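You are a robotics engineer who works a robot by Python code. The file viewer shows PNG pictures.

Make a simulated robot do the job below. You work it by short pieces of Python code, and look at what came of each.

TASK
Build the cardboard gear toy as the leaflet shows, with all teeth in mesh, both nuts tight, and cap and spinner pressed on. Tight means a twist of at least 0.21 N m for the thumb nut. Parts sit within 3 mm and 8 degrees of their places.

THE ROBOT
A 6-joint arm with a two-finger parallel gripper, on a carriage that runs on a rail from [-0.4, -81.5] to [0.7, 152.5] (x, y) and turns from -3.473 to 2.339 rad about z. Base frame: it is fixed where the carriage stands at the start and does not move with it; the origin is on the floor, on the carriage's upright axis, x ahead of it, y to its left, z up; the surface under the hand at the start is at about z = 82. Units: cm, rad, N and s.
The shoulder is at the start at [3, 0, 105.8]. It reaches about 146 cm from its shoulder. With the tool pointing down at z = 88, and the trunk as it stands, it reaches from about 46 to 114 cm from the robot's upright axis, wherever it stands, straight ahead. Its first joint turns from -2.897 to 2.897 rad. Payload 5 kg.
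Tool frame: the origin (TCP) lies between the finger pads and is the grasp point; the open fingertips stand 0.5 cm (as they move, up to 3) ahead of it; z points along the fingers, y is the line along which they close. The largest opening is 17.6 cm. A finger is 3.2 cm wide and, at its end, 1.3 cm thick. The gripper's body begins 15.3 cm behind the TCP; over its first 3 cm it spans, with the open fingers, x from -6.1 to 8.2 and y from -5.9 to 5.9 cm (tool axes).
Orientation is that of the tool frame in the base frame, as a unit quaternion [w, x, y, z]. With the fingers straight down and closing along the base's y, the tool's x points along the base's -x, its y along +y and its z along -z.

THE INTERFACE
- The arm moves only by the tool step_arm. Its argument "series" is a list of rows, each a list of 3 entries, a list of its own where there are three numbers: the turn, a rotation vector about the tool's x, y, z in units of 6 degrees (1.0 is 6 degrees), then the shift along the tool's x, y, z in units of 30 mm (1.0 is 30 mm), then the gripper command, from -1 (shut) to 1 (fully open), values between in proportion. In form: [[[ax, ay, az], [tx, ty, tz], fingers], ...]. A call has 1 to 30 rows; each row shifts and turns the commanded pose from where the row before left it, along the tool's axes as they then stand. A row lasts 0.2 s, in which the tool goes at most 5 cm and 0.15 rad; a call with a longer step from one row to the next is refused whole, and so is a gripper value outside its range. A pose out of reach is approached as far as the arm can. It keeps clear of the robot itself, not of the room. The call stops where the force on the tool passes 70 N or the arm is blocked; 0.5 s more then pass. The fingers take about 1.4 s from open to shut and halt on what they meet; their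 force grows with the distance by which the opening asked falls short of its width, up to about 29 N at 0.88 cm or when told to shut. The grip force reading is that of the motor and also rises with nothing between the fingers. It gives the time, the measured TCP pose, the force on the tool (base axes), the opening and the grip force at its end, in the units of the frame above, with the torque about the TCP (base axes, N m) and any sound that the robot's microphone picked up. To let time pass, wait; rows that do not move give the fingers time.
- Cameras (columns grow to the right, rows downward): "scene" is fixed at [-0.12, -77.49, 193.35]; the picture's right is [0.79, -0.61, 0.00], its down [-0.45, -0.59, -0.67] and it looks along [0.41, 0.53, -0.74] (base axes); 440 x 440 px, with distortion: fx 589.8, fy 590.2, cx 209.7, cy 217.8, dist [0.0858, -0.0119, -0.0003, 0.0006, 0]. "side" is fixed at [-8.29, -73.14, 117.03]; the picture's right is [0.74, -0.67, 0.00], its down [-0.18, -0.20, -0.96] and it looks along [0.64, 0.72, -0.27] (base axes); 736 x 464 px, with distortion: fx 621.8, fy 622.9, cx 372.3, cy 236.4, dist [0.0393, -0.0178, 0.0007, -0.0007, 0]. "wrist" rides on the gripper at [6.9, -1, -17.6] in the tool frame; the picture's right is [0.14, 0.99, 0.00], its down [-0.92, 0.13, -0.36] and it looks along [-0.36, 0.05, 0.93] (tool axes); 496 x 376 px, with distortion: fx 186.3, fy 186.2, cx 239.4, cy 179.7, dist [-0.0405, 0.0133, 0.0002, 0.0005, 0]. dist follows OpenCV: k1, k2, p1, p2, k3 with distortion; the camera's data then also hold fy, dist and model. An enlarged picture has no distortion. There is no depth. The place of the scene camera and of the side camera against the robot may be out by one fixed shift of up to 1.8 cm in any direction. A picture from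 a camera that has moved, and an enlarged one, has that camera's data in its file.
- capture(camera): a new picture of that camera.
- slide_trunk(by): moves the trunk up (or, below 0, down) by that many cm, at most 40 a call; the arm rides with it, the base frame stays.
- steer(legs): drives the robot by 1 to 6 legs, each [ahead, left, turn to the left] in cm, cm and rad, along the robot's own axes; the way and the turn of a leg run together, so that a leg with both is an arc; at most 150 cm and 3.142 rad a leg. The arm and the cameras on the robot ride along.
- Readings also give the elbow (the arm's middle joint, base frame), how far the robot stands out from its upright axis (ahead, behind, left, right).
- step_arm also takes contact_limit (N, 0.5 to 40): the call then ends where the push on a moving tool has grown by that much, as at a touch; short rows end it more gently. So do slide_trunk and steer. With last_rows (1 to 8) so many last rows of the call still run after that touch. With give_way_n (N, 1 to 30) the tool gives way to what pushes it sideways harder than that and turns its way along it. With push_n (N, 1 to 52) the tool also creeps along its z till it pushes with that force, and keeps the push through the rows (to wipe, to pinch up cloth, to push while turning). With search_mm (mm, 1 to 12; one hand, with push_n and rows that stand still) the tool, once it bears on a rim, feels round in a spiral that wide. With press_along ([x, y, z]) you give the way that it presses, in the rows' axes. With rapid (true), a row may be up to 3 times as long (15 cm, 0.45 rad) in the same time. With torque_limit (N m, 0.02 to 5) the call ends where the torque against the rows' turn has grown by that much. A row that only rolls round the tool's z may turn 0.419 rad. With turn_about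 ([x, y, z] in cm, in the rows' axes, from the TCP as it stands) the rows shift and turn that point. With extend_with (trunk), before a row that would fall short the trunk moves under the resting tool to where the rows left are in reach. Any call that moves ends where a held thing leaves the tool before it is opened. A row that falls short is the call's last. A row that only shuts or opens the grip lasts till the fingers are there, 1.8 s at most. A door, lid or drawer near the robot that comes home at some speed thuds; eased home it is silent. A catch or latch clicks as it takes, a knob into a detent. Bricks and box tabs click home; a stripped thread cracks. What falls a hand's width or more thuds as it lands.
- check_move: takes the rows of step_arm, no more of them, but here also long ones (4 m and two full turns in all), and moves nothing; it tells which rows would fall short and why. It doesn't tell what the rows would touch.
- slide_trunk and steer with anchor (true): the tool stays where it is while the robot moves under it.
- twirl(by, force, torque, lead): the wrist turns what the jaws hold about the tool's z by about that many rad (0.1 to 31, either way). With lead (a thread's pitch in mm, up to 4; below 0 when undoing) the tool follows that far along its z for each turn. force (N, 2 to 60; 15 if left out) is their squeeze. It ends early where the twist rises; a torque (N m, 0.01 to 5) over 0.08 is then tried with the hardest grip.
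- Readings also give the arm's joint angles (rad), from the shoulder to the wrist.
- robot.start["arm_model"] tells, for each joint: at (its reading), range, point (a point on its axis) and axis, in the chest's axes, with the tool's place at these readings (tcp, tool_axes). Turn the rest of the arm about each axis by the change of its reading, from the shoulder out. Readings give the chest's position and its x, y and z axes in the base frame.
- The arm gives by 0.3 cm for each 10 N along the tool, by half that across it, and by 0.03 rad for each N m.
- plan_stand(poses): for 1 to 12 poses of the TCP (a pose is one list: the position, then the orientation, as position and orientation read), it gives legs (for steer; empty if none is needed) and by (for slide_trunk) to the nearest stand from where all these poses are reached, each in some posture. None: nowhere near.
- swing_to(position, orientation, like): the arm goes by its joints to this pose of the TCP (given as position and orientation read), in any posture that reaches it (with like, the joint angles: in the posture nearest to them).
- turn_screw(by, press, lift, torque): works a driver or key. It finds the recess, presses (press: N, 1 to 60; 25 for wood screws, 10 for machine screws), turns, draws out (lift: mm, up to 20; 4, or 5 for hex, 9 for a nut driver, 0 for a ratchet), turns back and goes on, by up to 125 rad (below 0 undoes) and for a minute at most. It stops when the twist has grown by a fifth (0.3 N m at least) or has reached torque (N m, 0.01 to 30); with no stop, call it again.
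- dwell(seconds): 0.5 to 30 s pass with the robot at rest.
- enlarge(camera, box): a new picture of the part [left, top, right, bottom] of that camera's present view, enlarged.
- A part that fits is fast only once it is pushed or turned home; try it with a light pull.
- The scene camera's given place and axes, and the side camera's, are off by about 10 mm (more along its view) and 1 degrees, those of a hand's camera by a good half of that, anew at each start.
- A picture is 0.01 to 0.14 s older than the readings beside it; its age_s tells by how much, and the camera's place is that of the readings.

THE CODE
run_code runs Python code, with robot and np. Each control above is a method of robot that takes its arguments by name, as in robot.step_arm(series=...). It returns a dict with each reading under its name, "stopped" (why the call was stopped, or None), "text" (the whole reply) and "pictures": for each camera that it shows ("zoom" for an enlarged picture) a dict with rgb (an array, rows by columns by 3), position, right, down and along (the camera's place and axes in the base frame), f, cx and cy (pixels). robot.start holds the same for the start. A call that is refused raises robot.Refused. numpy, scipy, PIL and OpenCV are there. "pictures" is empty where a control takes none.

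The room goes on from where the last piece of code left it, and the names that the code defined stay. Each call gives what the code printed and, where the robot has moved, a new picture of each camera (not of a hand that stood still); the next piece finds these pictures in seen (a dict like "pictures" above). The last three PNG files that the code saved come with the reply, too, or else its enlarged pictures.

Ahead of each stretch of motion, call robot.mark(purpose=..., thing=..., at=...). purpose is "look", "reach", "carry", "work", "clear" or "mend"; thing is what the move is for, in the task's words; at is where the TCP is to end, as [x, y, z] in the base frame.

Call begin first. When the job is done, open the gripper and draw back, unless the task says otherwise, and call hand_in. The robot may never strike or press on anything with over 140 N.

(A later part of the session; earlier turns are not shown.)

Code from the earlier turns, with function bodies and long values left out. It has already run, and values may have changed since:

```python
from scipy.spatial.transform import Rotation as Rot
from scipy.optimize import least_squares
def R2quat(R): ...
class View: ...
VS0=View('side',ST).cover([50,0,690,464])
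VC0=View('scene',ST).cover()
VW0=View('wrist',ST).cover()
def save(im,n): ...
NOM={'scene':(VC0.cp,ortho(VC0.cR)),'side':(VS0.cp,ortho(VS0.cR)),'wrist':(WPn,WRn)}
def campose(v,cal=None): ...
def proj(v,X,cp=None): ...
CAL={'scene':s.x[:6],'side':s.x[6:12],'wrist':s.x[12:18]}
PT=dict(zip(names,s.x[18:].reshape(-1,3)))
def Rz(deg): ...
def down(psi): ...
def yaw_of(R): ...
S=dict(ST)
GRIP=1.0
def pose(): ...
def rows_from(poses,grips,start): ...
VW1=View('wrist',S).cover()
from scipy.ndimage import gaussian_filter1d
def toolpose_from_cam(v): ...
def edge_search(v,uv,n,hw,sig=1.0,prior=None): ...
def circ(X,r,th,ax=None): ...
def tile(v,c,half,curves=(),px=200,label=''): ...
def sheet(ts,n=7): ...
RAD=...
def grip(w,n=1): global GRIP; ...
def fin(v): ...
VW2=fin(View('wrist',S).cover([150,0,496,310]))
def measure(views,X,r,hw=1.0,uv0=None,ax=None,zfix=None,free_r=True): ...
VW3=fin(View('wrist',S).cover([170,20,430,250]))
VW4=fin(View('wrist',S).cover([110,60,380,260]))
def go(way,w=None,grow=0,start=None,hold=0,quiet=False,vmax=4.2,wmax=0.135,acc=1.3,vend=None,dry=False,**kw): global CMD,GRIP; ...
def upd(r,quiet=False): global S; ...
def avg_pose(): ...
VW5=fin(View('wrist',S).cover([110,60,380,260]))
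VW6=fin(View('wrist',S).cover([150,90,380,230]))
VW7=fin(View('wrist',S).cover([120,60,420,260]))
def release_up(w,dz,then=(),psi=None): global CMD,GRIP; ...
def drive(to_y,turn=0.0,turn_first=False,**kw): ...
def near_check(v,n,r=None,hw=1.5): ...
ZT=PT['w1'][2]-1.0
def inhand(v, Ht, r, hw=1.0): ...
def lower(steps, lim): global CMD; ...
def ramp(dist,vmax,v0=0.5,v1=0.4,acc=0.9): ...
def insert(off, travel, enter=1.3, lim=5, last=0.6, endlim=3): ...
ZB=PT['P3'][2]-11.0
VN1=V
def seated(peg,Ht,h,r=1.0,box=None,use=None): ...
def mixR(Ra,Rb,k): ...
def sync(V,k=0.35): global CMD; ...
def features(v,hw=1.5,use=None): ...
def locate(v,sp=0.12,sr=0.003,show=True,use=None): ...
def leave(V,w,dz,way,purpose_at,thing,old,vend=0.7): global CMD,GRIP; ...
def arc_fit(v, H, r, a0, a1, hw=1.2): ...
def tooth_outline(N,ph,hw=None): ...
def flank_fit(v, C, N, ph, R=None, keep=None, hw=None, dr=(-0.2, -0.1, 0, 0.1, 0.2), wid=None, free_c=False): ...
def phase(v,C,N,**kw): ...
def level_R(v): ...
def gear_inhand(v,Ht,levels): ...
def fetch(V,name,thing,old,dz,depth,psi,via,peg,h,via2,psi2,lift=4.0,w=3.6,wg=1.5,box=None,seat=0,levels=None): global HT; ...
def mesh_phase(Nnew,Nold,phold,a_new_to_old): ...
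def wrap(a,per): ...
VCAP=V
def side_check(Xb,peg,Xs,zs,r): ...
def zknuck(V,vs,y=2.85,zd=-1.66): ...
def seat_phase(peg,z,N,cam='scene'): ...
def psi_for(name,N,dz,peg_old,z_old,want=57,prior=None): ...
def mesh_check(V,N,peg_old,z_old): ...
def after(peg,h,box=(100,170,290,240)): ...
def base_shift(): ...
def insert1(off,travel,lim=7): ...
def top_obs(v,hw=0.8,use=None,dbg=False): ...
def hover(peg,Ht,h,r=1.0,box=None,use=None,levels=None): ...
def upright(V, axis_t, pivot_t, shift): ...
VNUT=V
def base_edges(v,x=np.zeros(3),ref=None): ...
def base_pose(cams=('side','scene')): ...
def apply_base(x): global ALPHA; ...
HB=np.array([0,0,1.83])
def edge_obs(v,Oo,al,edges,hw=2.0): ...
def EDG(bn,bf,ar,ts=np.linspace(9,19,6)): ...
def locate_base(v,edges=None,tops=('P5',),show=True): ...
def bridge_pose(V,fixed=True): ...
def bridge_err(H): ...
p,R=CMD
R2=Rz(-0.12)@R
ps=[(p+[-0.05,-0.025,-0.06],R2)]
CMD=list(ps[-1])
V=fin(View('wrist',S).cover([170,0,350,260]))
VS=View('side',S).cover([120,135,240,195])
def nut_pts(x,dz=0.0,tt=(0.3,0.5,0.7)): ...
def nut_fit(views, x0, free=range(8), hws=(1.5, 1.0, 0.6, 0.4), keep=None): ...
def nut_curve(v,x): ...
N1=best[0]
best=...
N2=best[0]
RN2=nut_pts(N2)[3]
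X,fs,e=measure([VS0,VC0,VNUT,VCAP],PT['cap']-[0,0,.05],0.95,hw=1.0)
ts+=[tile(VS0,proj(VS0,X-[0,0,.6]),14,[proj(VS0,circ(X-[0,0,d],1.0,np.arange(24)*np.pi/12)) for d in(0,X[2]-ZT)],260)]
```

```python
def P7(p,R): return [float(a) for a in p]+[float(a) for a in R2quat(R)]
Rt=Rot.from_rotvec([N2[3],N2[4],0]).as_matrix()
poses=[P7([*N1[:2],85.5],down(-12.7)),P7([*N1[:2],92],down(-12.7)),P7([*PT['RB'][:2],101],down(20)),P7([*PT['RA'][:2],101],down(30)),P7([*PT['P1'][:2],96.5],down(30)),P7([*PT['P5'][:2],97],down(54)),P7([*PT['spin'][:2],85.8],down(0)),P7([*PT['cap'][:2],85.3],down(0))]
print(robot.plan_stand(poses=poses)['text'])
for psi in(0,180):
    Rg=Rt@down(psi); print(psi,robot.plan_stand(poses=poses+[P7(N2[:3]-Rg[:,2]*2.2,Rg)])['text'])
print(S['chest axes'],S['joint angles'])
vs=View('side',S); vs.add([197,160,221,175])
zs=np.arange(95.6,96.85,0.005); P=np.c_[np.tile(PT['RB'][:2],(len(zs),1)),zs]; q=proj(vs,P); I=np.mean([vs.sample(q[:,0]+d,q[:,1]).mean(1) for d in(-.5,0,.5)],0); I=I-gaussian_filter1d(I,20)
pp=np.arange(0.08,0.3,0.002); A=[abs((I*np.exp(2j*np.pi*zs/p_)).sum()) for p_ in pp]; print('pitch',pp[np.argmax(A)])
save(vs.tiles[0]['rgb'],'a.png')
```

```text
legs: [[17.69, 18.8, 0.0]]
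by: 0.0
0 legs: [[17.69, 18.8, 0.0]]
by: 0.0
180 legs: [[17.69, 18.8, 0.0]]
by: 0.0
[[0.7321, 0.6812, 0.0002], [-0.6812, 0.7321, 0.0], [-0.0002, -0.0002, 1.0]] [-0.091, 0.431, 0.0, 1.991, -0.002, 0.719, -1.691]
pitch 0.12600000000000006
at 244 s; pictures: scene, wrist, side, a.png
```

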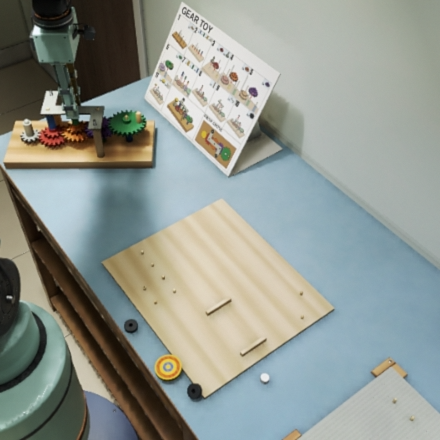

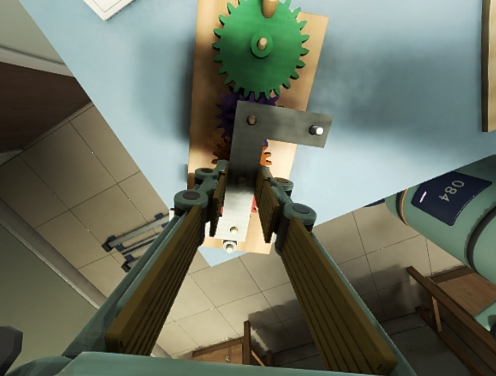

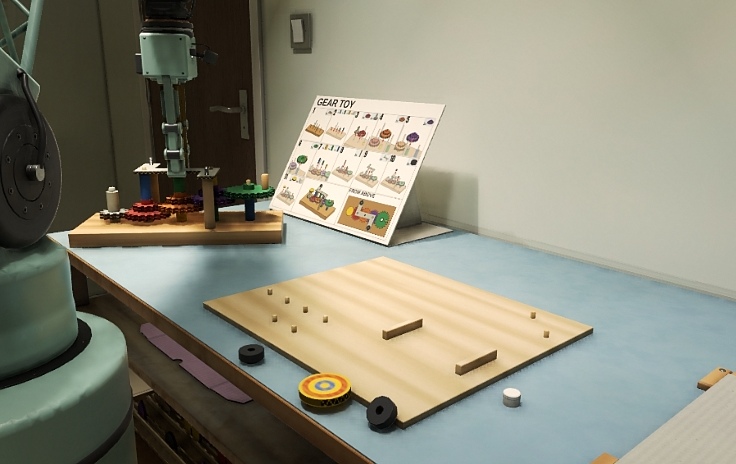

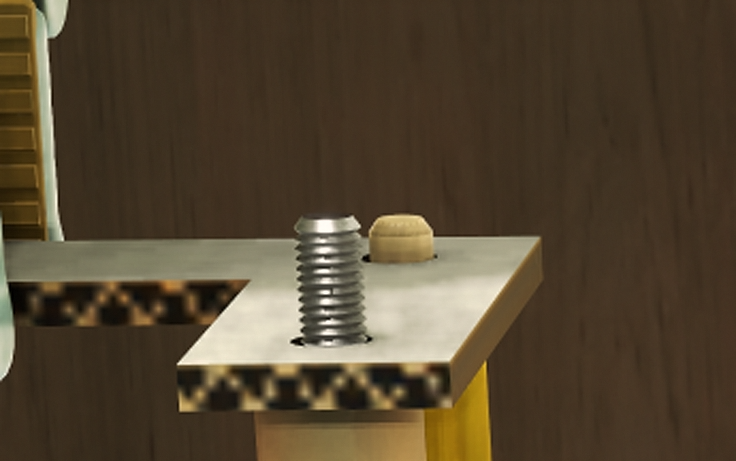

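```python
sync(V,0.2)
robot.mark(purpose='clear',thing='bridge',at=list(V.p+[0,0,4.5]))
release_up(4.6,4.5)
tg=np.r_[N1[:2],N1[2]-0.85+2.96]
robot.mark(purpose='reach',thing='thumb nut',at=list(tg))
drive(24.0,anchor=True)
V=fin(View('wrist',S).cover([150,0,380,270])); locate_base(V)
go([([39,20,99],105),(tg+[0.5,1.5,6],20),(tg+[0,0,2.5],17.3),(tg,17.3)],start=sync(V,0.6),vend=0.7)
V=fin(View('wrist',S).cover([150,110,330,260]))
def nut_in_tool(V,x0,free=(0,1,2,5),hws=(2.5,1.5,0.8,0.5),keep=None):
    x,inl,c=nut_fit([V],x0,free=free,hws=hws,keep=keep); Ht=V.R.T@(x[:3]-V.p); print('nut in tool',Ht.round(3),'spin vs pads %.1f'%wrap(np.degrees(x[5])+15-yaw_of(V.R)-90,30),'inl %.2f'%inl); return x,Ht
x,HT=nut_in_tool(V,N1); print(V.p,tg,x[:3]-N1[:3])
VS=View('side',S).cover([200,300,310,380]); print(nut_fit([VS],N1,free=(0,1,5),hws=(1,.5))[0][:3]-N1[:3])
save(np.hstack([tile(V,proj(V,x[:3]),35,nut_curve(V,x),480),VS.crop([200,300,310,380],6)]),'a.png')
```

```text
t 246.8 p [46.15, 44.09, 101.74] yaw 145.1 zax [ 0. -0.] F [0.0, 0.3, -1.2] T [-0.01, -0.04, -0.02] open 4.58 ff 0.0 stop None
t 253.7 p [46.27, 44.25, 101.63] yaw 144.7 zax [ 1. -3.] F [0.1, 0.2, 1.0] T [-0.03, 0.02, 0.01] open 4.58 ff 0.1 stop None
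[0.09, 24.2, 105.81] 42.6
located [ 45.994  44.32  101.759] sd [0.046 0.044 0.033] yaw 144.71 zax [-0.4 -0.8] 25 [] rms 0.56
t 258.8 p [27.2, -13.62, 85.21] yaw 17.2 zax [4. 3.] F [0.3, 0.0, 0.3] T [0.01, 0.01, 0.0] open 4.58 ff 0.0 stop None
nut in tool [0.291 0.153 1.88 ] spin vs pads -0.6 inl 0.94
[ 27.149 -13.514  85.245] [ 26.943 -13.465  85.527] [-0.115  0.014 -0.052]
[ 0.001 -0.053  0.   ]
at 259 s; pictures: scene, wrist, side, a.png
```

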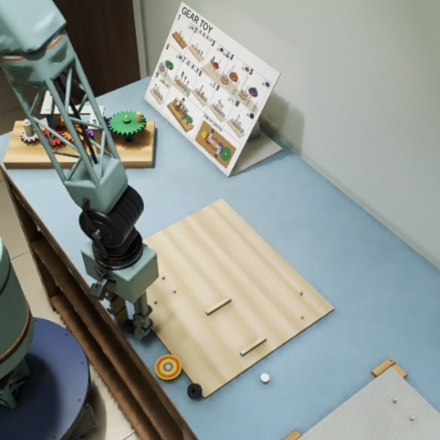

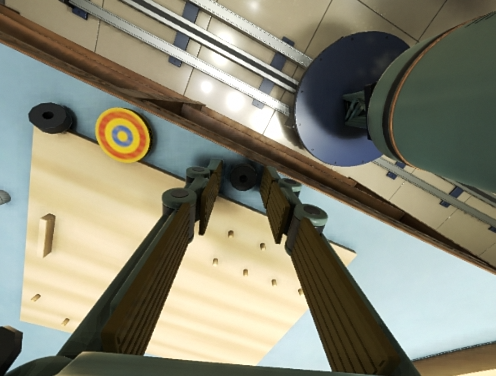

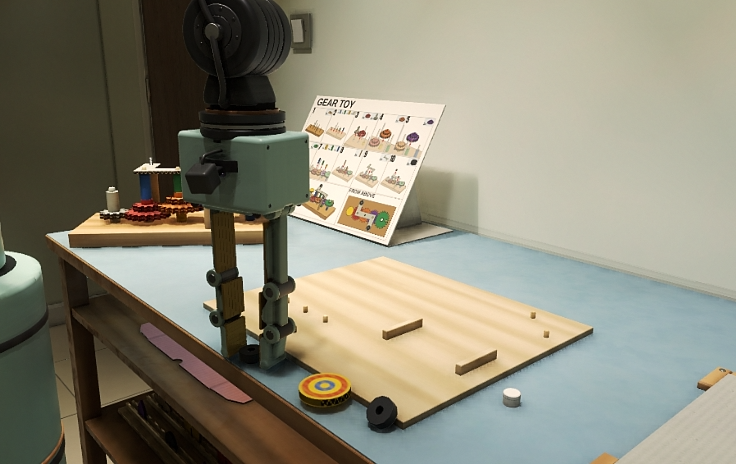

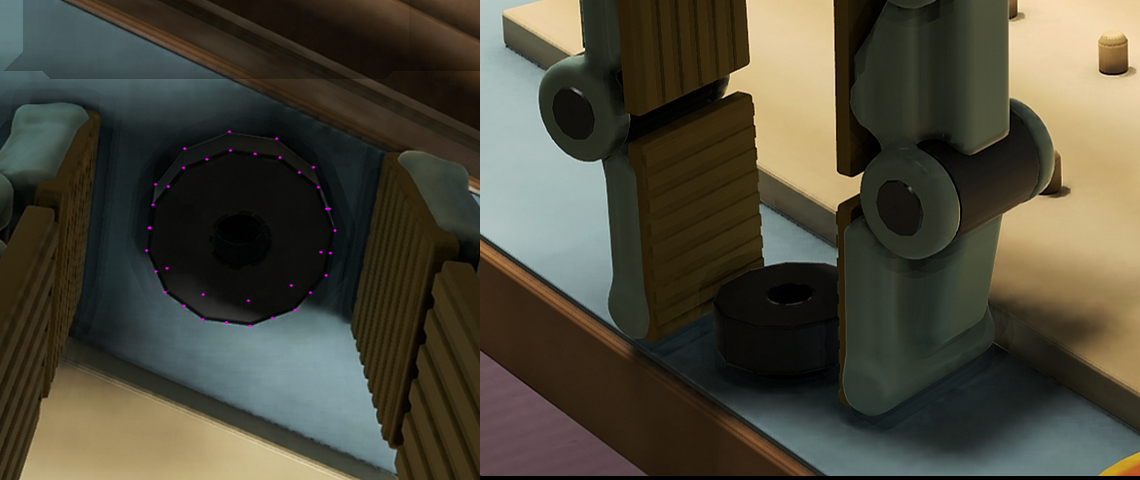

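```python
dat=np.array([[66.1,51.17-51.135,40.49-40.615],[66.3,50.92-50.939,40.34-40.467],[66.2,51.01-50.917,40.43-40.553],[89.8,30.29-30.165,17.26-17.331],[70.3,28.38-28.375,12.84-12.981],[61.8,35.52-35.396,51.3-51.423],[61.8,35.46-35.286,51.48-51.595],
[0,28.51-28.533,-1.86+1.885],[0,28.53-28.498,-1.7+1.724],[59.8,40.15-40.136,47.21-47.412],[59.8,40.16-40.113,47.05-47.276],[59.4,45.96-45.965,43.97-44.075],[59.4,45.87-45.809,44.14-44.208],[60,30.82-30.684,19.3-19.418],[60,56.65-56.571,36.22-36.317],[60,56.89-56.852,36.09-36.361],
[58.3,58.3-58.224,17.32-17.587],[58,40.45-40.437,47.7-47.824],[36.3,61.54-61.449,-41.51+41.467],[38.2,61.61-61.571,-8.16+7.973],[58,60.42-60.437,-12.35+12.164],[58,48.5-48.411,-11.87+11.706],[72,59.71-59.566,-0.9+0.655],[124.6,56.81-56.59,35.99-36.139],[124.6,57.13-56.76,36.31-36.341],
[9.9,48.55-48.495,-43.25+43.258],[49,61.88-61.671,-28.9+28.785],[40,57.83-57.759,-33.68+33.531],[89.6,45.14-44.899,-27.11+26.808],[144.7,45.49-45.24,43.98-43.99],[145.2,46.06-45.798,44.05-44.132],[145,46.11-45.775,44.13-44.124],[144.7,46.27-45.994,44.25-44.32],
[0,73.92-VW0.p[0],9.4-VW0.p[1]],[50,68.83-VW1.p[0],-9.01-VW1.p[1]],[17.2,27.2-(27.149+0.115),-13.62+13.514+0.014]])
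A=np.vstack([np.c_[np.eye(2),down(p)[:2,:2]] for p in dat[:,0]]); b=dat[:,1:].ravel(); xx,*_=np.linalg.lstsq(A,b,rcond=None); print(xx,np.std(b-A@xx),np.sqrt(np.diag(np.linalg.inv(A.T@A)))*np.std(b-A@xx))
cur=[proj(V,V.p+np.array([[xe+0.15,sg*2.29,z] for z in np.linspace(-1,2.9,9)])@V.R.T) for xe in(1.6,-1.6) for sg in(1,-1)]
save(tile(V,proj(V,V.p+V.R@[0,0,1.5]),45,cur,700),'a.png')
```

```text
[ 0.149  0.016  0.171 -0.019] 0.06274166231524585 [0.017 0.017 0.017 0.017]
at 259 s; pictures: a.png
```

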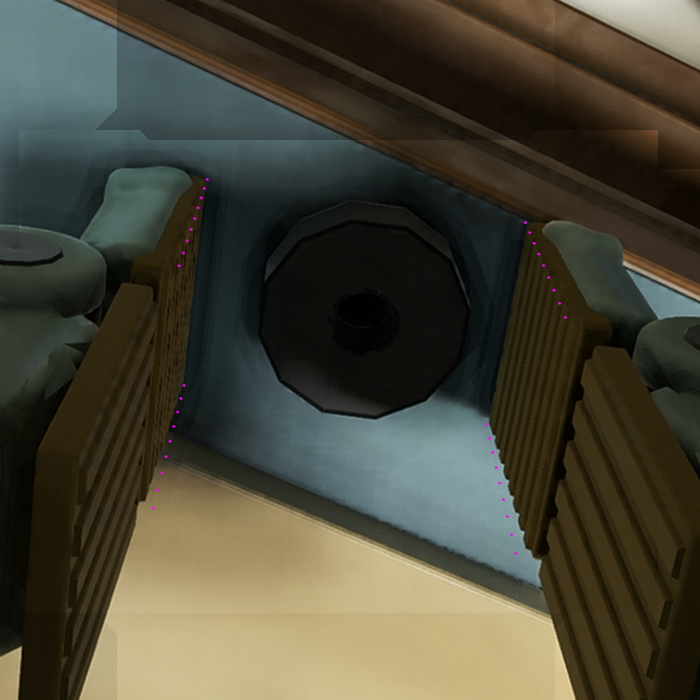

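```python
CAL['wrist'][0]-=0.165; COFF=np.array([0.15,0.016,-0.07])
def fin(v):
    v.pr,v.Rr=v.p.copy(),v.R.copy(); p,v.R=toolpose_from_cam(v); v.p=(p+v.pr)/2-COFF if np.linalg.norm(p-v.pr)<0.6 else p-COFF; v.p0,v.R0=v.p.copy(),v.R.copy(); return v
for v in (VNUT,VCAP,VN1,VW0,VW1,VW2,VW3,VW4,VW5,VW6,VW7): v.p=v.p+v.R@[0.165,0,0]
H=HT-[0.165,0,0]; d=V.R@np.array([H[0],H[1],0])
lower([d*0.6+[0,0,0.1],d*0.4+[0,0,0.07]],None)
V=fin(View('wrist',S).cover([190,130,290,220])); x,HT=nut_in_tool(V,N1)
if np.abs(HT[:2]).max()<0.1:
    grip(2.3); V=fin(View('wrist',S).cover([190,130,290,220]))
    xk=lambda v,P,N:(np.abs(N@v.R[:,1])/np.linalg.norm(N,axis=1)<0.8)
    x,H2=nut_in_tool(V,np.r_[V.p+V.R@(HT*[1,0,1]),N1[3:]],free=(0,1),hws=(1,0.6,0.4),keep=xk)
save(tile(V,proj(V,x[:3]),30,nut_curve(V,x),400),'a.png')
```

```text
t 259.6 p [26.93, -13.41, 85.29] yaw 17.2 zax [4. 1.] F [0.4, 0.4, -0.1] T [-0.03, -0.06, -0.03] open 4.58 ff 0.1 stop None
nut in tool [-0.025 -0.071  2.029] spin vs pads -0.6 inl 0.94
t 260.1 p [26.94, -13.42, 85.29] yaw 17.2 zax [4. 1.] F [0.2, 0.2, 2.4] T [0.0, 0.05, 0.01] open 2.9 ff 14.2 stop None
  > mean force: [-0.27, 0.08, 0.18]
nut in tool [-0.009  0.006  2.029] spin vs pads -0.0 inl 1.00
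at 260 s; pictures: scene, wrist, side, a.png
```

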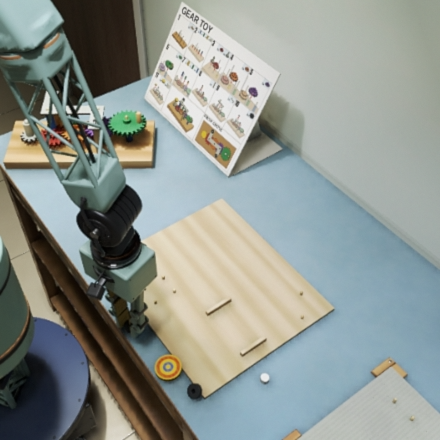

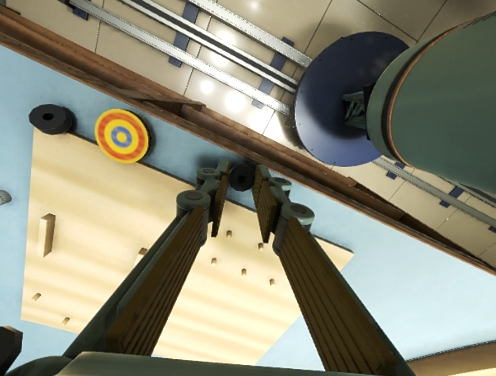

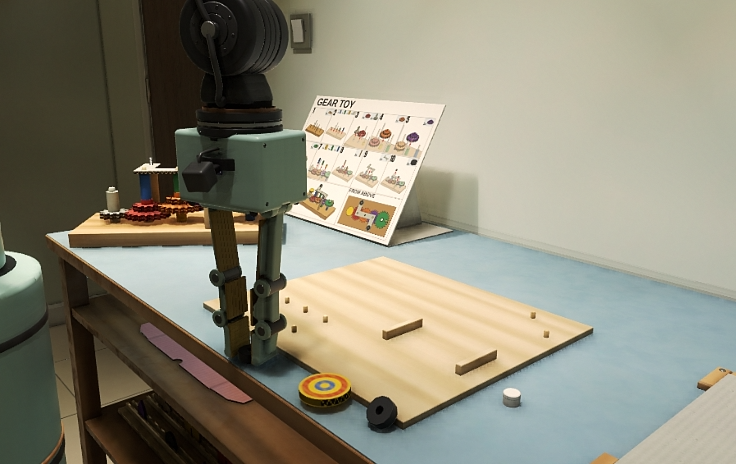

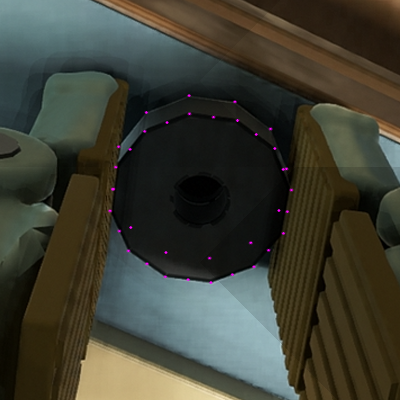

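```python
V.cover([20,90,160,175]); VSP=V; HT=H2.copy()
V.p=V.p+(N1[:3]-(V.p+V.R@HT))*[1,1,1]
tg=PT['RB']+[0,0,0.6+1.4+HT[2]]
robot.mark(purpose='carry',thing='thumb nut',at=list(tg-[0,0,0.7]))
go([(V.p+[0.2,0,4],18),([35,-6,96],45),([45,16,101.5],100),(tg+[-0.1,-1.5,0.6],133),(tg,135)],start=sync(V,0.25))
V=fin(View('wrist',S).cover([80,0,420,330])); locate_base(V,tops=('P5','P4','P3','P2','RA'))
def nut_hover(V,HT,peg):
    sp=np.radians(yaw_of(V.R)+90-15); Rl=Rot.from_matrix(level_R(V)).as_rotvec()
    x,H=nut_in_tool(V,np.r_[V.p+V.R@HT,Rl[:2],sp,N1[6:]],free=(0,1,5),hws=(1,0.6,0.4),keep=xk)
    B=V.p+V.R@(H+[0,0,1.4]); print('nut bottom - rod top',(B-PT[peg]).round(3))
    ims=[tile(V,proj(V,x[:3]),30,nut_curve(V,x),360)]
    for cam in('side','scene'):
        v=View(cam,S); v.cp,v.cR=NOM[cam]; c=proj(v,B); v.cover([c[0]-20,c[1]-22,c[0]+20,c[1]+18]); ims.append(tile(v,c,16 if cam=='side' else 13,nut_curve(v,x)+[proj(v,circ(PT[peg],0.3,np.arange(8)*np.pi/4))],360))
    save(np.hstack(ims),'a.png'); return H,B-PT[peg]
HT,off=nut_hover(V,HT,'RB')
```

```text
t 264.7 p [47.61, 35.26, 101.18] yaw 134.8 zax [3. 1.] F [0.2, -0.1, -0.5] T [0.04, 0.0, 0.01] open 2.9 ff 14.4 stop None
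located [ 47.475  35.217 101.186] sd [0.012 0.013 0.012] yaw 134.91 zax [-0.8  3.4] 25 ['P2', 'P4'] rms 0.47
nut in tool [-0.002  0.002  2.029] spin vs pads 0.1 inl 1.00
nut bottom - rod top [ 0.057 -0.079  0.736]
at 265 s; pictures: scene, wrist, side, a.png
```

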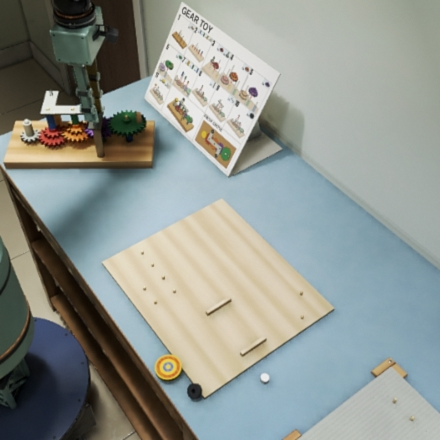

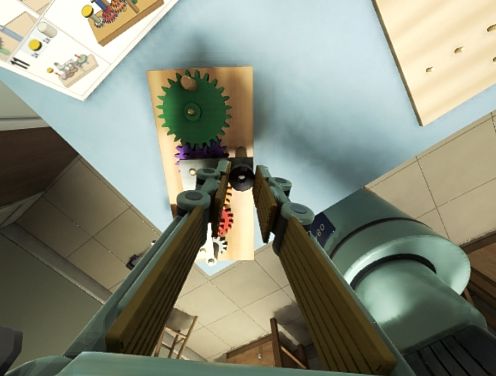

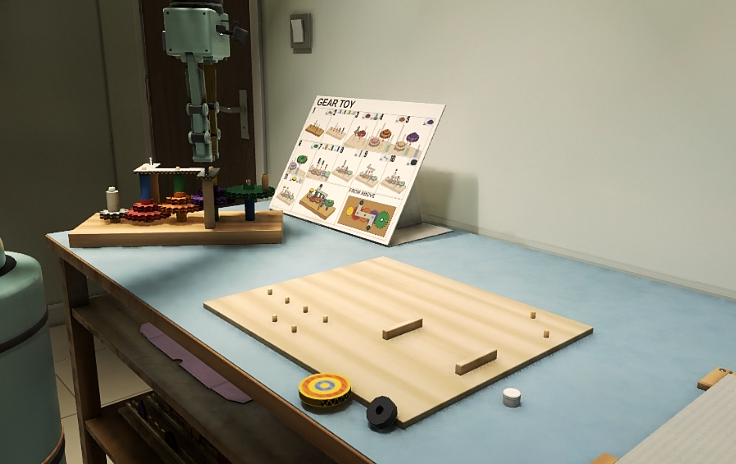

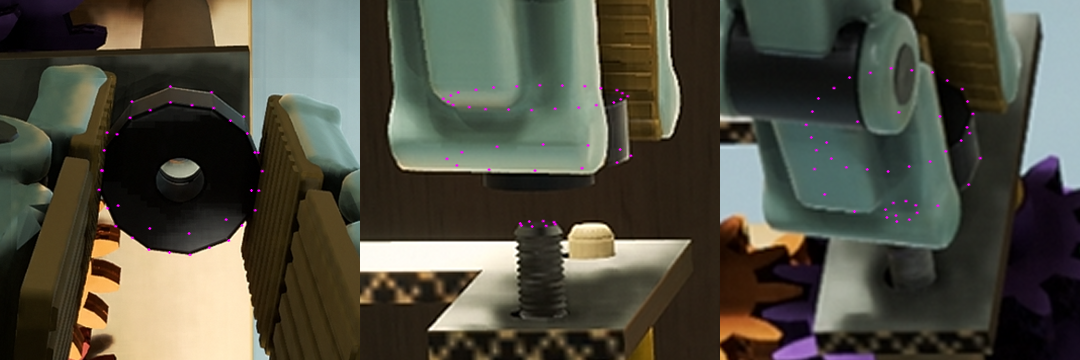

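```python
sync(V,0.2)
r=lower([[-off[0]*.7,-off[1]*.7,-0.15],[-off[0]*.3,-off[1]*.3,-0.2],[0,0,-0.2]]+[[0,0,-0.1]]*14,3)
V=fin(View('wrist',S).cover([120,0,330,280])); locate_base(V,tops=('P5','P4','P3','P2','RA')); H,off=nut_hover(V,HT,'RB')
```

```text
t 267.6 p [47.57, 35.39, 99.98] yaw 134.8 zax [3. 1.] F [1.3, -0.9, -0.3] T [-0.02, -0.01, -0.04] open 2.9 ff 14.5 stop stopped in row 12: the force on the tool changed by as much as was asked; the commanded pose now lies on the row's line, as far along as the tool got
  > stopped in row 12: the force on the tool changed by as much as was asked; the commanded pose now lies on the row's line, as far along as the tool got
located [47.357 35.339 99.9  ] sd [0.01  0.012 0.012] yaw 134.93 zax [1.7 2.7] 25 ['P2', 'P4', 'P5'] rms 0.66
nut in tool [ 0.001 -0.003  2.029] spin vs pads -0.2 inl 1.00
nut bottom - rod top [-0.048  0.042 -0.549]
at 268 s; pictures: scene, wrist, side, a.png
```

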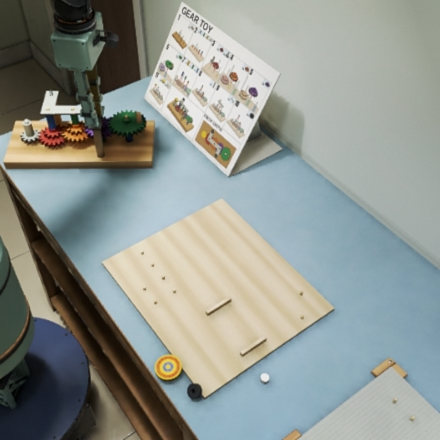

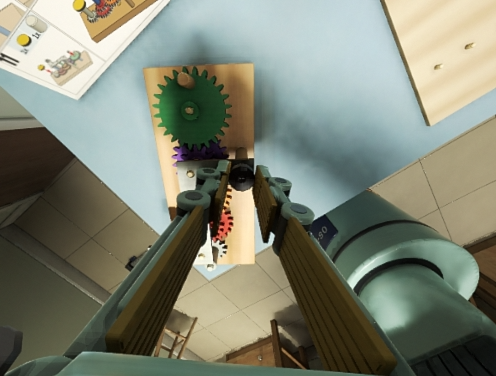

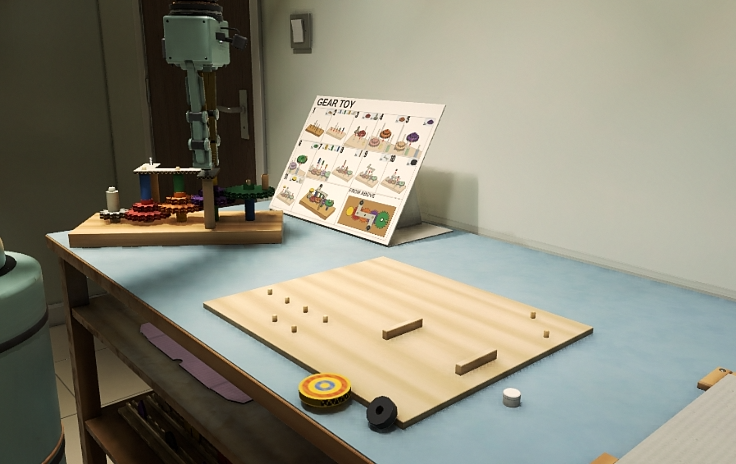

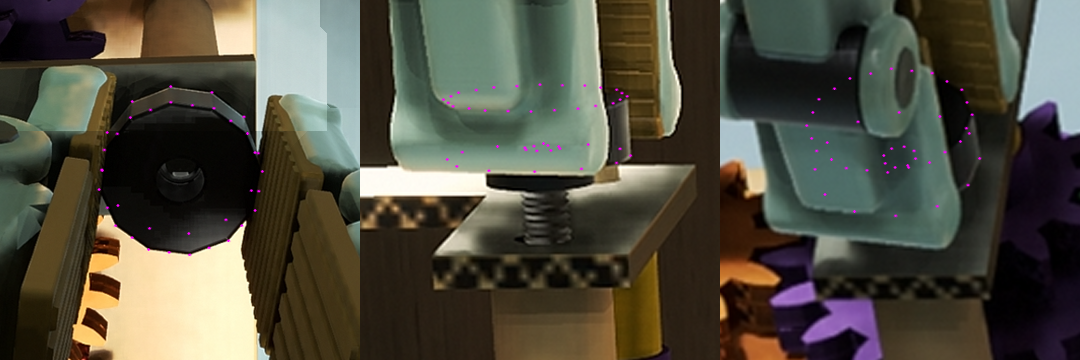

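```python
robot.mark(purpose='work',thing='thumb nut',at=[*PT['RB'][:2],ZB+10.45+1.4+HT[2]])
sync(V,0.2); t=CMD[1].T@np.array([0.04,-0.035,0])/3
z0=V.p[2]; ang=[1.0,2.2]+[3.2]*12+[2.2,1.0]
rows=[[[0,0,0],[float(a) for a in t],GRIP]]+[[[0,0,a],[0,0,0],GRIP] for a in ang]
print(robot.check_move(series=rows)['text'])
r=upd(robot.step_arm(series=rows,push_n=4,torque_limit=0.2)); CMD[1]=Rz(yaw_of(pose()[1])-yaw_of(CMD[1]))@CMD[1]
print(r['joint angles'],[l for l in r['text'].split('\n') if 'allow' in l])
def nut_height(peg):
    # gap between the nut's collar and the bridge, from the side camera
    v=View('side',S); v.cp,v.cR=NOM['side']; c=proj(v,PT[peg]); v.add([c[0]-24,c[1]-17,c[0]+24,c[1]+13])
    return v,tile(v,c-[0,2],14,[proj(v,np.array([[*PT[peg][:2],ZB+10.45+h] for h in(0,.5,1,1.5,2,2.5)])+np.array([.89,-.46,0])*s_) for s_ in(-2,2)],420)
v,im=nut_height('RB'); save(im,'a.png')
```

```text
every row is in reach
t 272.9 p [47.52, 35.32, 99.21] yaw -134.1 zax [4. 2.] F [-1.1, -0.7, 4.1] T [-0.02, 0.03, 0.05] open 2.9 ff 14.1 stop None
[0.548, 0.176, 0.0, 2.368, 0.003, 0.592, 2.534] ["joints allow a turn about the tool's z of: [0.349, -5.411]"]
at 273 s; pictures: scene, wrist, side, a.png
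```

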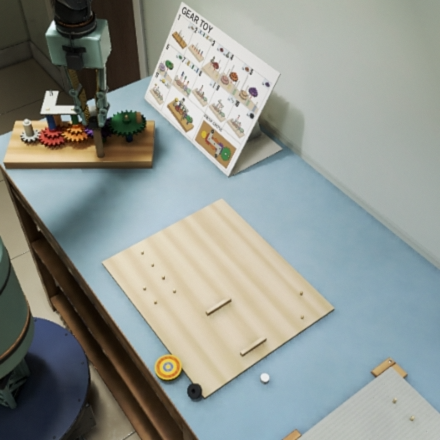

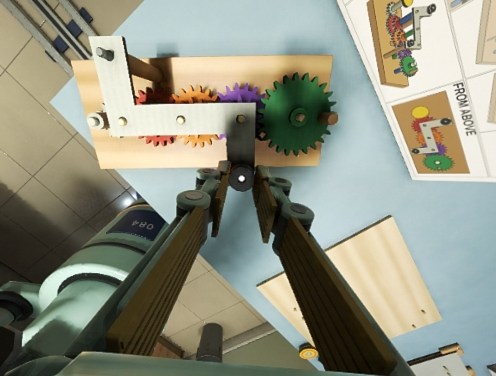

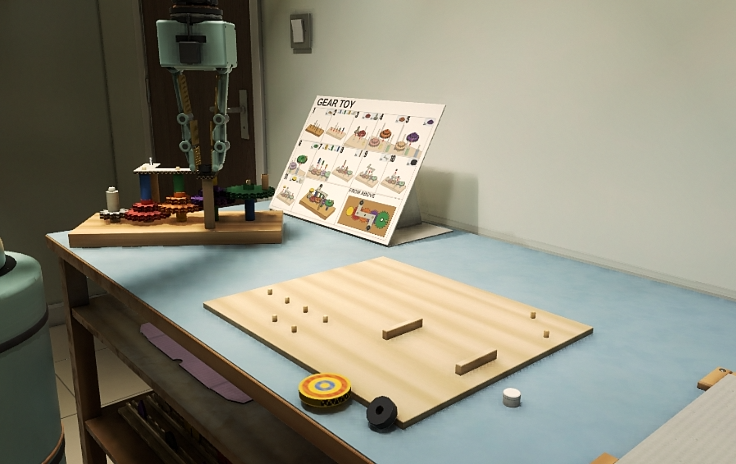

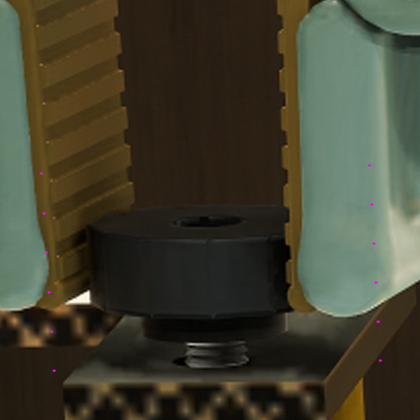

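```python
V=fin(View('wrist',S).cover([60,20,350,220])); locate(V,use=['P2','P3','P4','P5','RA','S1','S5']); H,off=nut_hover(V,HT,'RB'); print('gap',off[2]+PT['RB'][2]-ZB-10.45)
r=upd(robot.twirl(by=26,force=15,torque=0.3,lead=1.25)); print(r['joint angles'])
v,im=nut_height('RB'); save(im,'a.png')
```

```text
located [47.398 35.327 99.335] sd [0.006 0.007 0.013] yaw -134.05 zax [4.8 2.4] ['S5', 'S1', 'P2', 'P3', 'P4', 'P5', 'RA'] [] 0 rms 1.89
nut in tool [-0.009  0.004  2.029] spin vs pads 1.5 inl 1.00
nut bottom - rod top [-0.002  0.019 -1.115]
gap 0.48351812726655297
t 336.9 p [47.49, 35.33, 98.98] yaw -134.7 zax [  2. -10.] F [-0.2, -0.3, -0.5] T [-0.01, 0.0, 0.0] open 4.3 ff 0.0 stop None
  > mean force: [-0.31, -0.03, -0.18]
  > fingers rolled: 18.85
  > strokes: 7
[0.539, 0.183, 0.0, 2.372, -0.017, 0.586, 2.569]
at 337 s; pictures: scene, wrist, side, a.png
```

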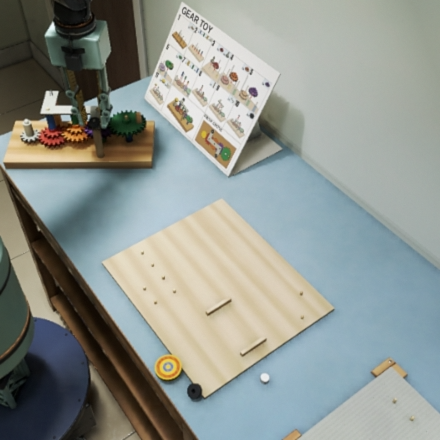

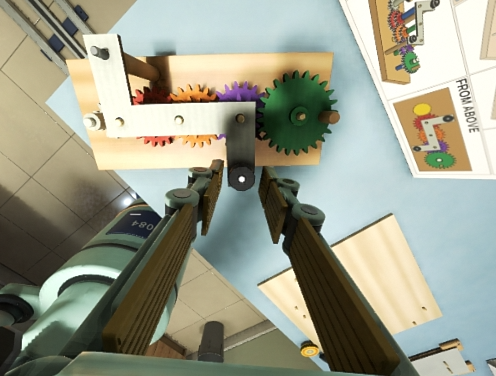

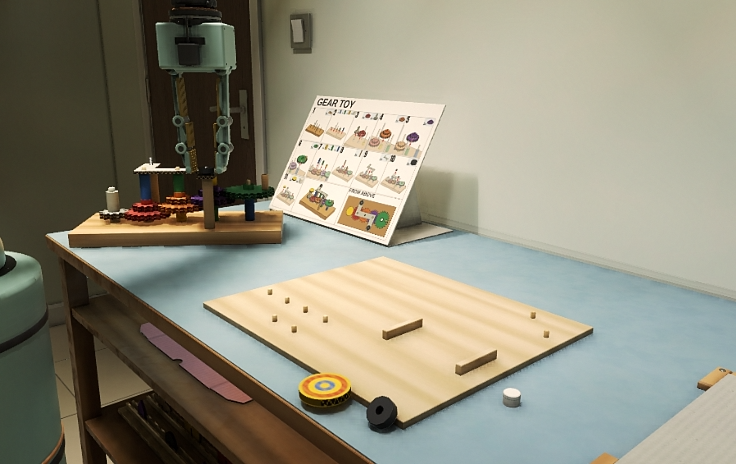

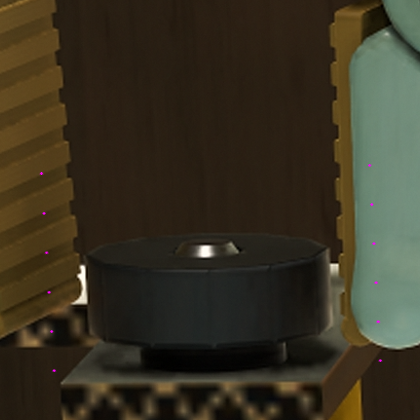

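```python
print(r['text'][-300:])
r=upd(robot.twirl(by=10,force=15,torque=0.3,lead=1.25)); print(r['joint angles'])
v,im=nut_height('RB'); save(im,'a.png')
```

```text
lbow: [18.12, 29.82, 168.58]
trunk travel left (down, up): [-2.5, 32.5]
robot x, y, heading: [0.18, 24.56, 0.743]
stands out: [112.9, 97.6, 120.0, 103.4]
chest position: [0.09, 24.2, 105.81]
chest axes: [[0.7355, 0.6775, 0.0], [-0.6775, 0.7355, 0.0], [0.0, 0.0, 1.0]]
fingers rolled: 18.85
strokes: 7
t 358.3 p [47.51, 35.3, 98.95] yaw -62.3 zax [  8. -10.] F [0.0, 0.0, -0.1] T [0.02, -0.02, 0.0] open 4.3 ff 0.0 stop the twist at the wrist rose to the torque asked for
  > mean force: [-0.04, -0.06, -0.08]
  > fingers rolled: 2.339
  > strokes: 3
  > stopped: the twist at the wrist rose to the torque asked for
[0.539, 0.182, 0.0, 2.375, -0.021, 0.581, 1.307]
at 358 s; pictures: scene, wrist, side, a.png
```

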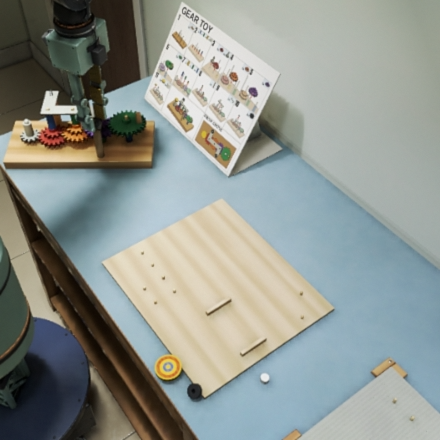

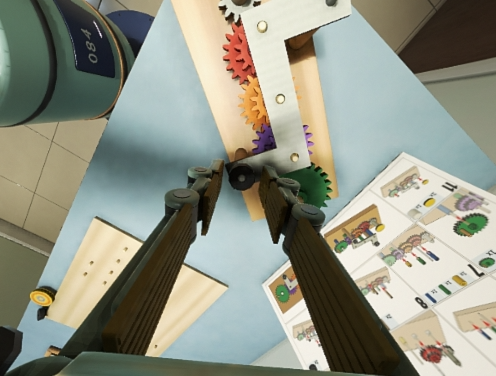

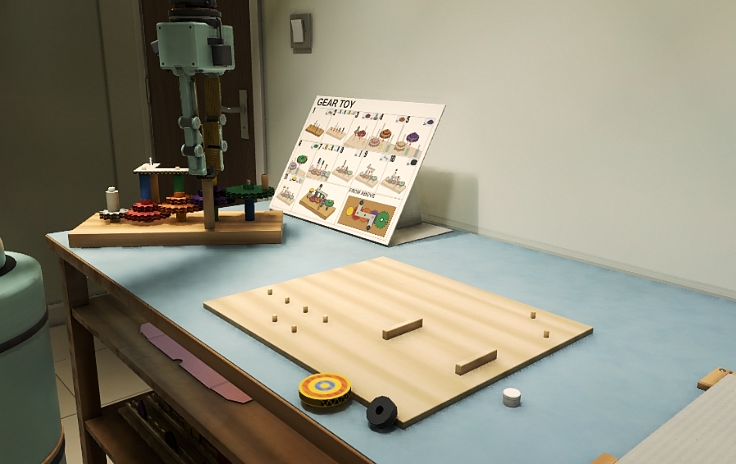

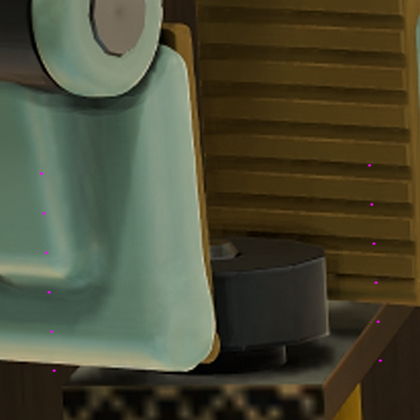

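```python
V=fin(View('wrist',S).cover([190,0,370,220])); locate(V,use=['P2','P3','P4','RA'])
print(nut_fit([View('scene',S).cover([175,370,215,410]),View('side',S).cover([355,385,410,440])],N2,free=range(6),hws=(1,.6,.4))[0]-N2)
def nut2_grasp(N2,t=0.72,s=0.8):
    Rt=Rot.from_rotvec([N2[3],N2[4],0]).as_matrix(); psi=wrap(np.degrees(N2[5])+15-90,30)
    Rg=Rt@down(psi); return N2[:3]-Rg@np.array([s,0,2.97-t]),Rg,psi
pg,Rg,psi=nut2_grasp(N2); a=-Rg[:,2]; print(pg,psi)
cor=np.array([[x_,y_,3.0] for x_ in(1.65,-1.65) for y_ in(1.9,3.2,-1.9,-3.2)]); Wc=pg+cor@Rg.T; print('lowest over table',Wc[:,2].min()-ZT)
CMD=[V.p.copy(),mixR(V.R,pose()[1],0.3)]
way=[(V.p+[0,0,3.2],CMD[1]),([44,8,101],Rot.from_euler('y',-6,degrees=True).as_matrix()@down(-35)),([28.5,-28,95.5],Rot.from_euler('y',-36,degrees=True).as_matrix()@down(5)),(pg+a*5,Rg),(pg+a*1.8,Rg)]
ps=go(way,w=3.8,start=tuple(CMD),dry=True)
```

```text
located [47.4   35.278 98.936] sd [0.014 0.009 0.026] yaw -62.08 zax [ 6.7 -9.9] ['P2', 'P3', 'P4'] [] 0 rms 0.51
[-0.013 -0.004  0.011 -0.009  0.001  0.003  0.     0.   ]
[ 28.001 -33.366  85.873] 10.584038145781093
lowest over table 0.14434111507631542
23 every row is in reach
at 358 s; pictures: scene, wrist, side, 2603_zoom.png, 2604_zoom.png, 2605_zoom.png
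```

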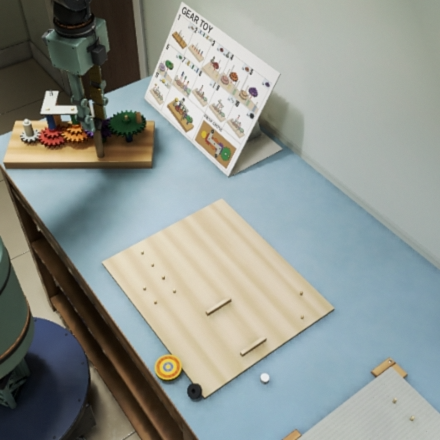

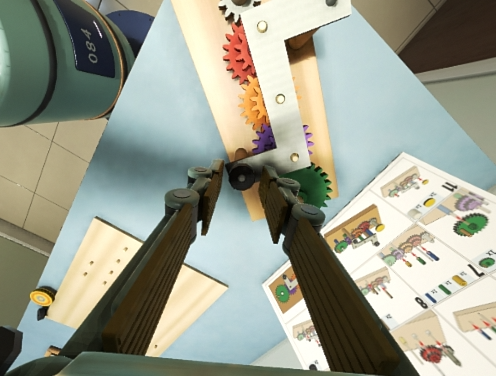

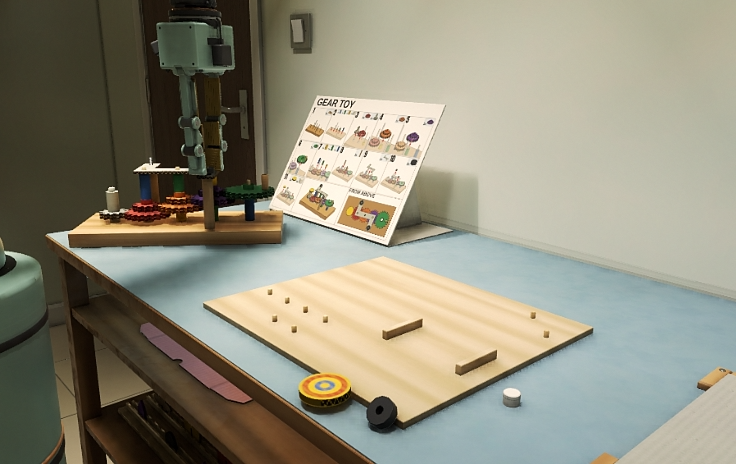

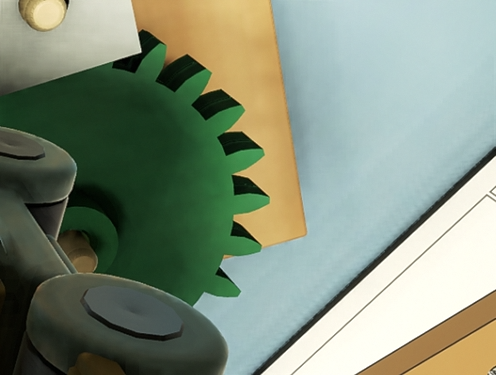

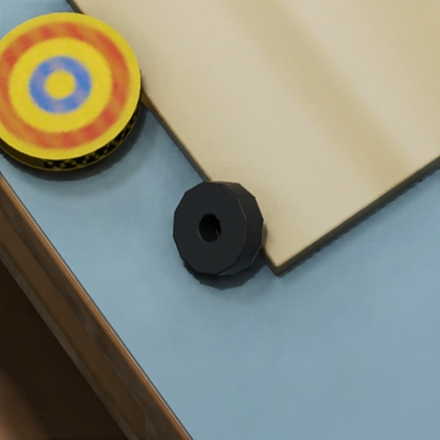

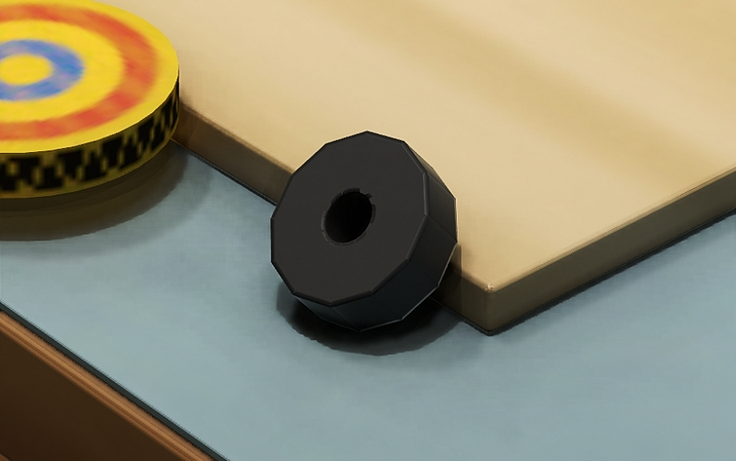

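```python
robot.mark(purpose='reach',thing='thumb nut',at=list(pg))
go(way,w=3.8,grow=4,start=tuple(CMD),vend=0.7)
print(S['joint angles'])
V=fin(View('wrist',S).cover([190,110,400,230]))
def nut_rel(V,N,hws=(2.5,1.5,0.8,0.5)):
    x,inl,c=nut_fit([V],N,free=(0,1,2),hws=hws); Ht=V.R.T@(x[:3]-V.p); ax=V.R.T@nut_pts(x)[3][:,2]
    print('nut in tool',Ht.round(3),'axis',ax.round(3),'inl %.2f'%inl,'shift',(x[:3]-N[:3]).round(3)); return x,Ht
x,HT=nut_rel(V,N2); print(V.p,pg+a*1.8,Rot.from_matrix(V.R@Rg.T).as_rotvec())
VS=View('side',S).cover([300,340,430,440]); print(nut_fit([VS],N2,free=(0,1,5),hws=(1,.5))[0][:3]-N2[:3])
save(np.hstack([tile(V,proj(V,x[:3]),40,nut_curve(V,x),500),VS.crop([300,340,430,440],5)]),'a.png')
xb=base_pose()
```

```text
t 363.7 p [26.78, -33.2, 86.88] yaw 7.8 zax [678.  -6.] F [-0.2, 0.6, -0.3] T [0.02, 0.0, 0.03] open 3.81 ff 0.2 stop None
[2.283, 0.634, 0.0, 2.229, 1.314, 0.775, -2.932]
nut in tool [ 0.523 -0.205  4.056] axis [ 0.     0.001 -1.   ] inl 0.92 shift [0.111 0.027 0.021]
[ 26.661 -33.182  87.013] [ 26.782 -33.356  87.197] [-0.002  0.     0.003]
[-0.001  0.     0.   ]
base shift [-0.07  -0.144] turn deg -0.323 inl 0.67
at 364 s; pictures: scene, wrist, side, a.png
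```

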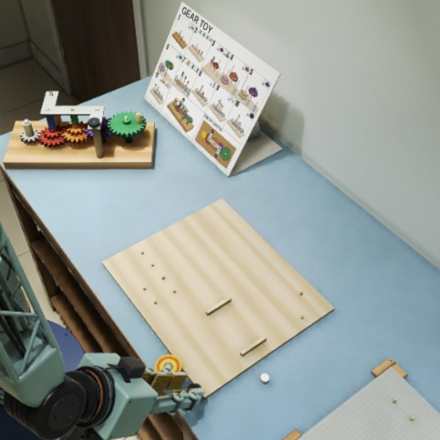

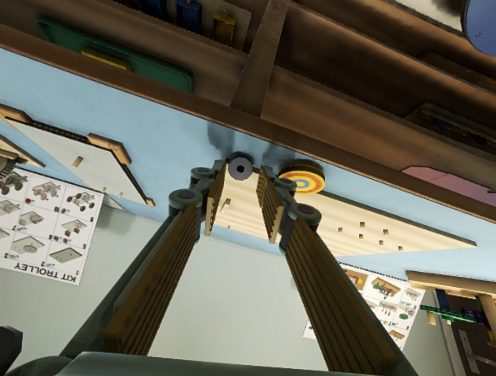

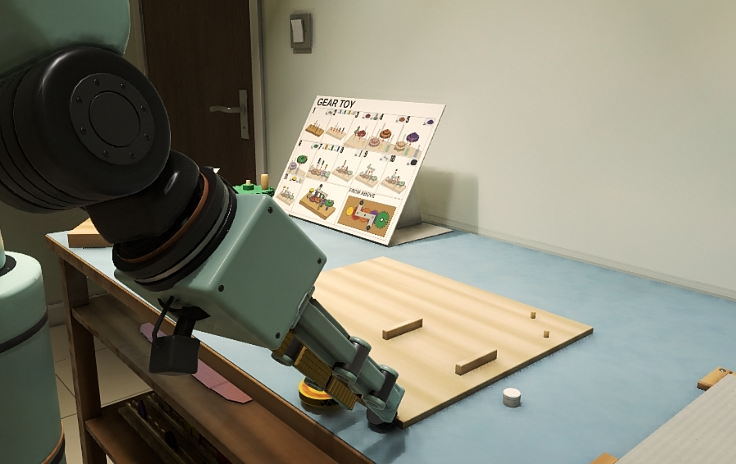

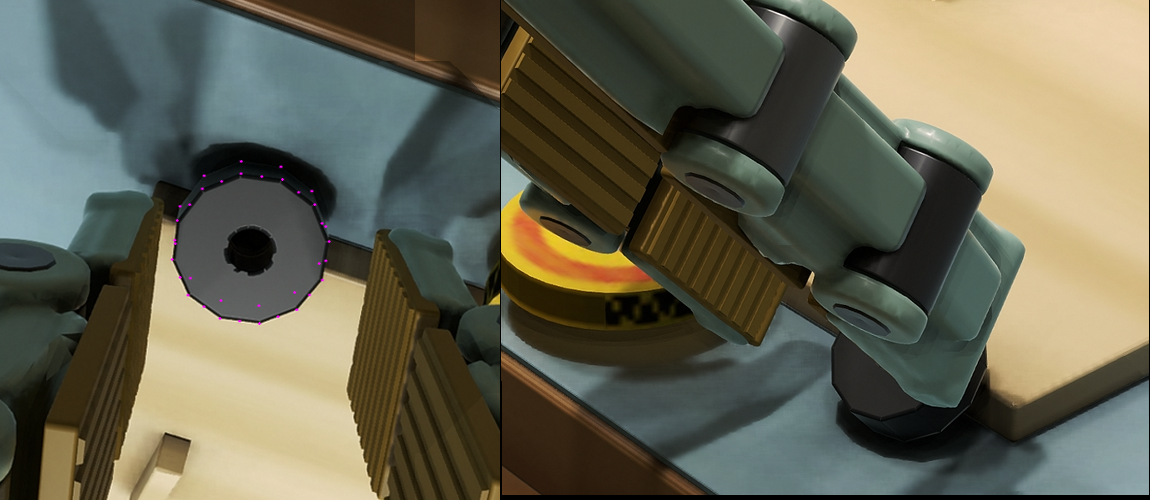

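```python
d=np.array([HT[0]-0.8,HT[1],HT[2]-2.27]); st=[[d[0]*.6,d[1]*.6,0.3],[d[0]*.4,d[1]*.4,0.45],[0,0,0.45],[0,0,0.35],[0,0,d[2]-1.55]]
r=lower([CMD[1]@np.array(s_) for s_ in st],4)
V=fin(View('wrist',S).cover([190,120,290,220])); x,HT=nut_rel(V,N2)
VS=View('side',S).cover([340,370,430,445])
save(np.hstack([tile(V,proj(V,x[:3]),30,nut_curve(V,x),450),VS.crop([340,370,430,445],6)]),'a.png')
```

```text
t 365.2 p [28.42, -33.47, 85.95] yaw 7.8 zax [678.  -6.] F [0.8, -0.3, -0.3] T [0.01, 0.06, 0.03] open 3.81 ff 0.0 stop None
nut in tool [0.944 0.057 2.302] axis [ 0.001  0.001 -1.   ] inl 0.89 shift [ 0.172 -0.053  0.04 ]
at 365 s; pictures: scene, wrist, side, a.png
```

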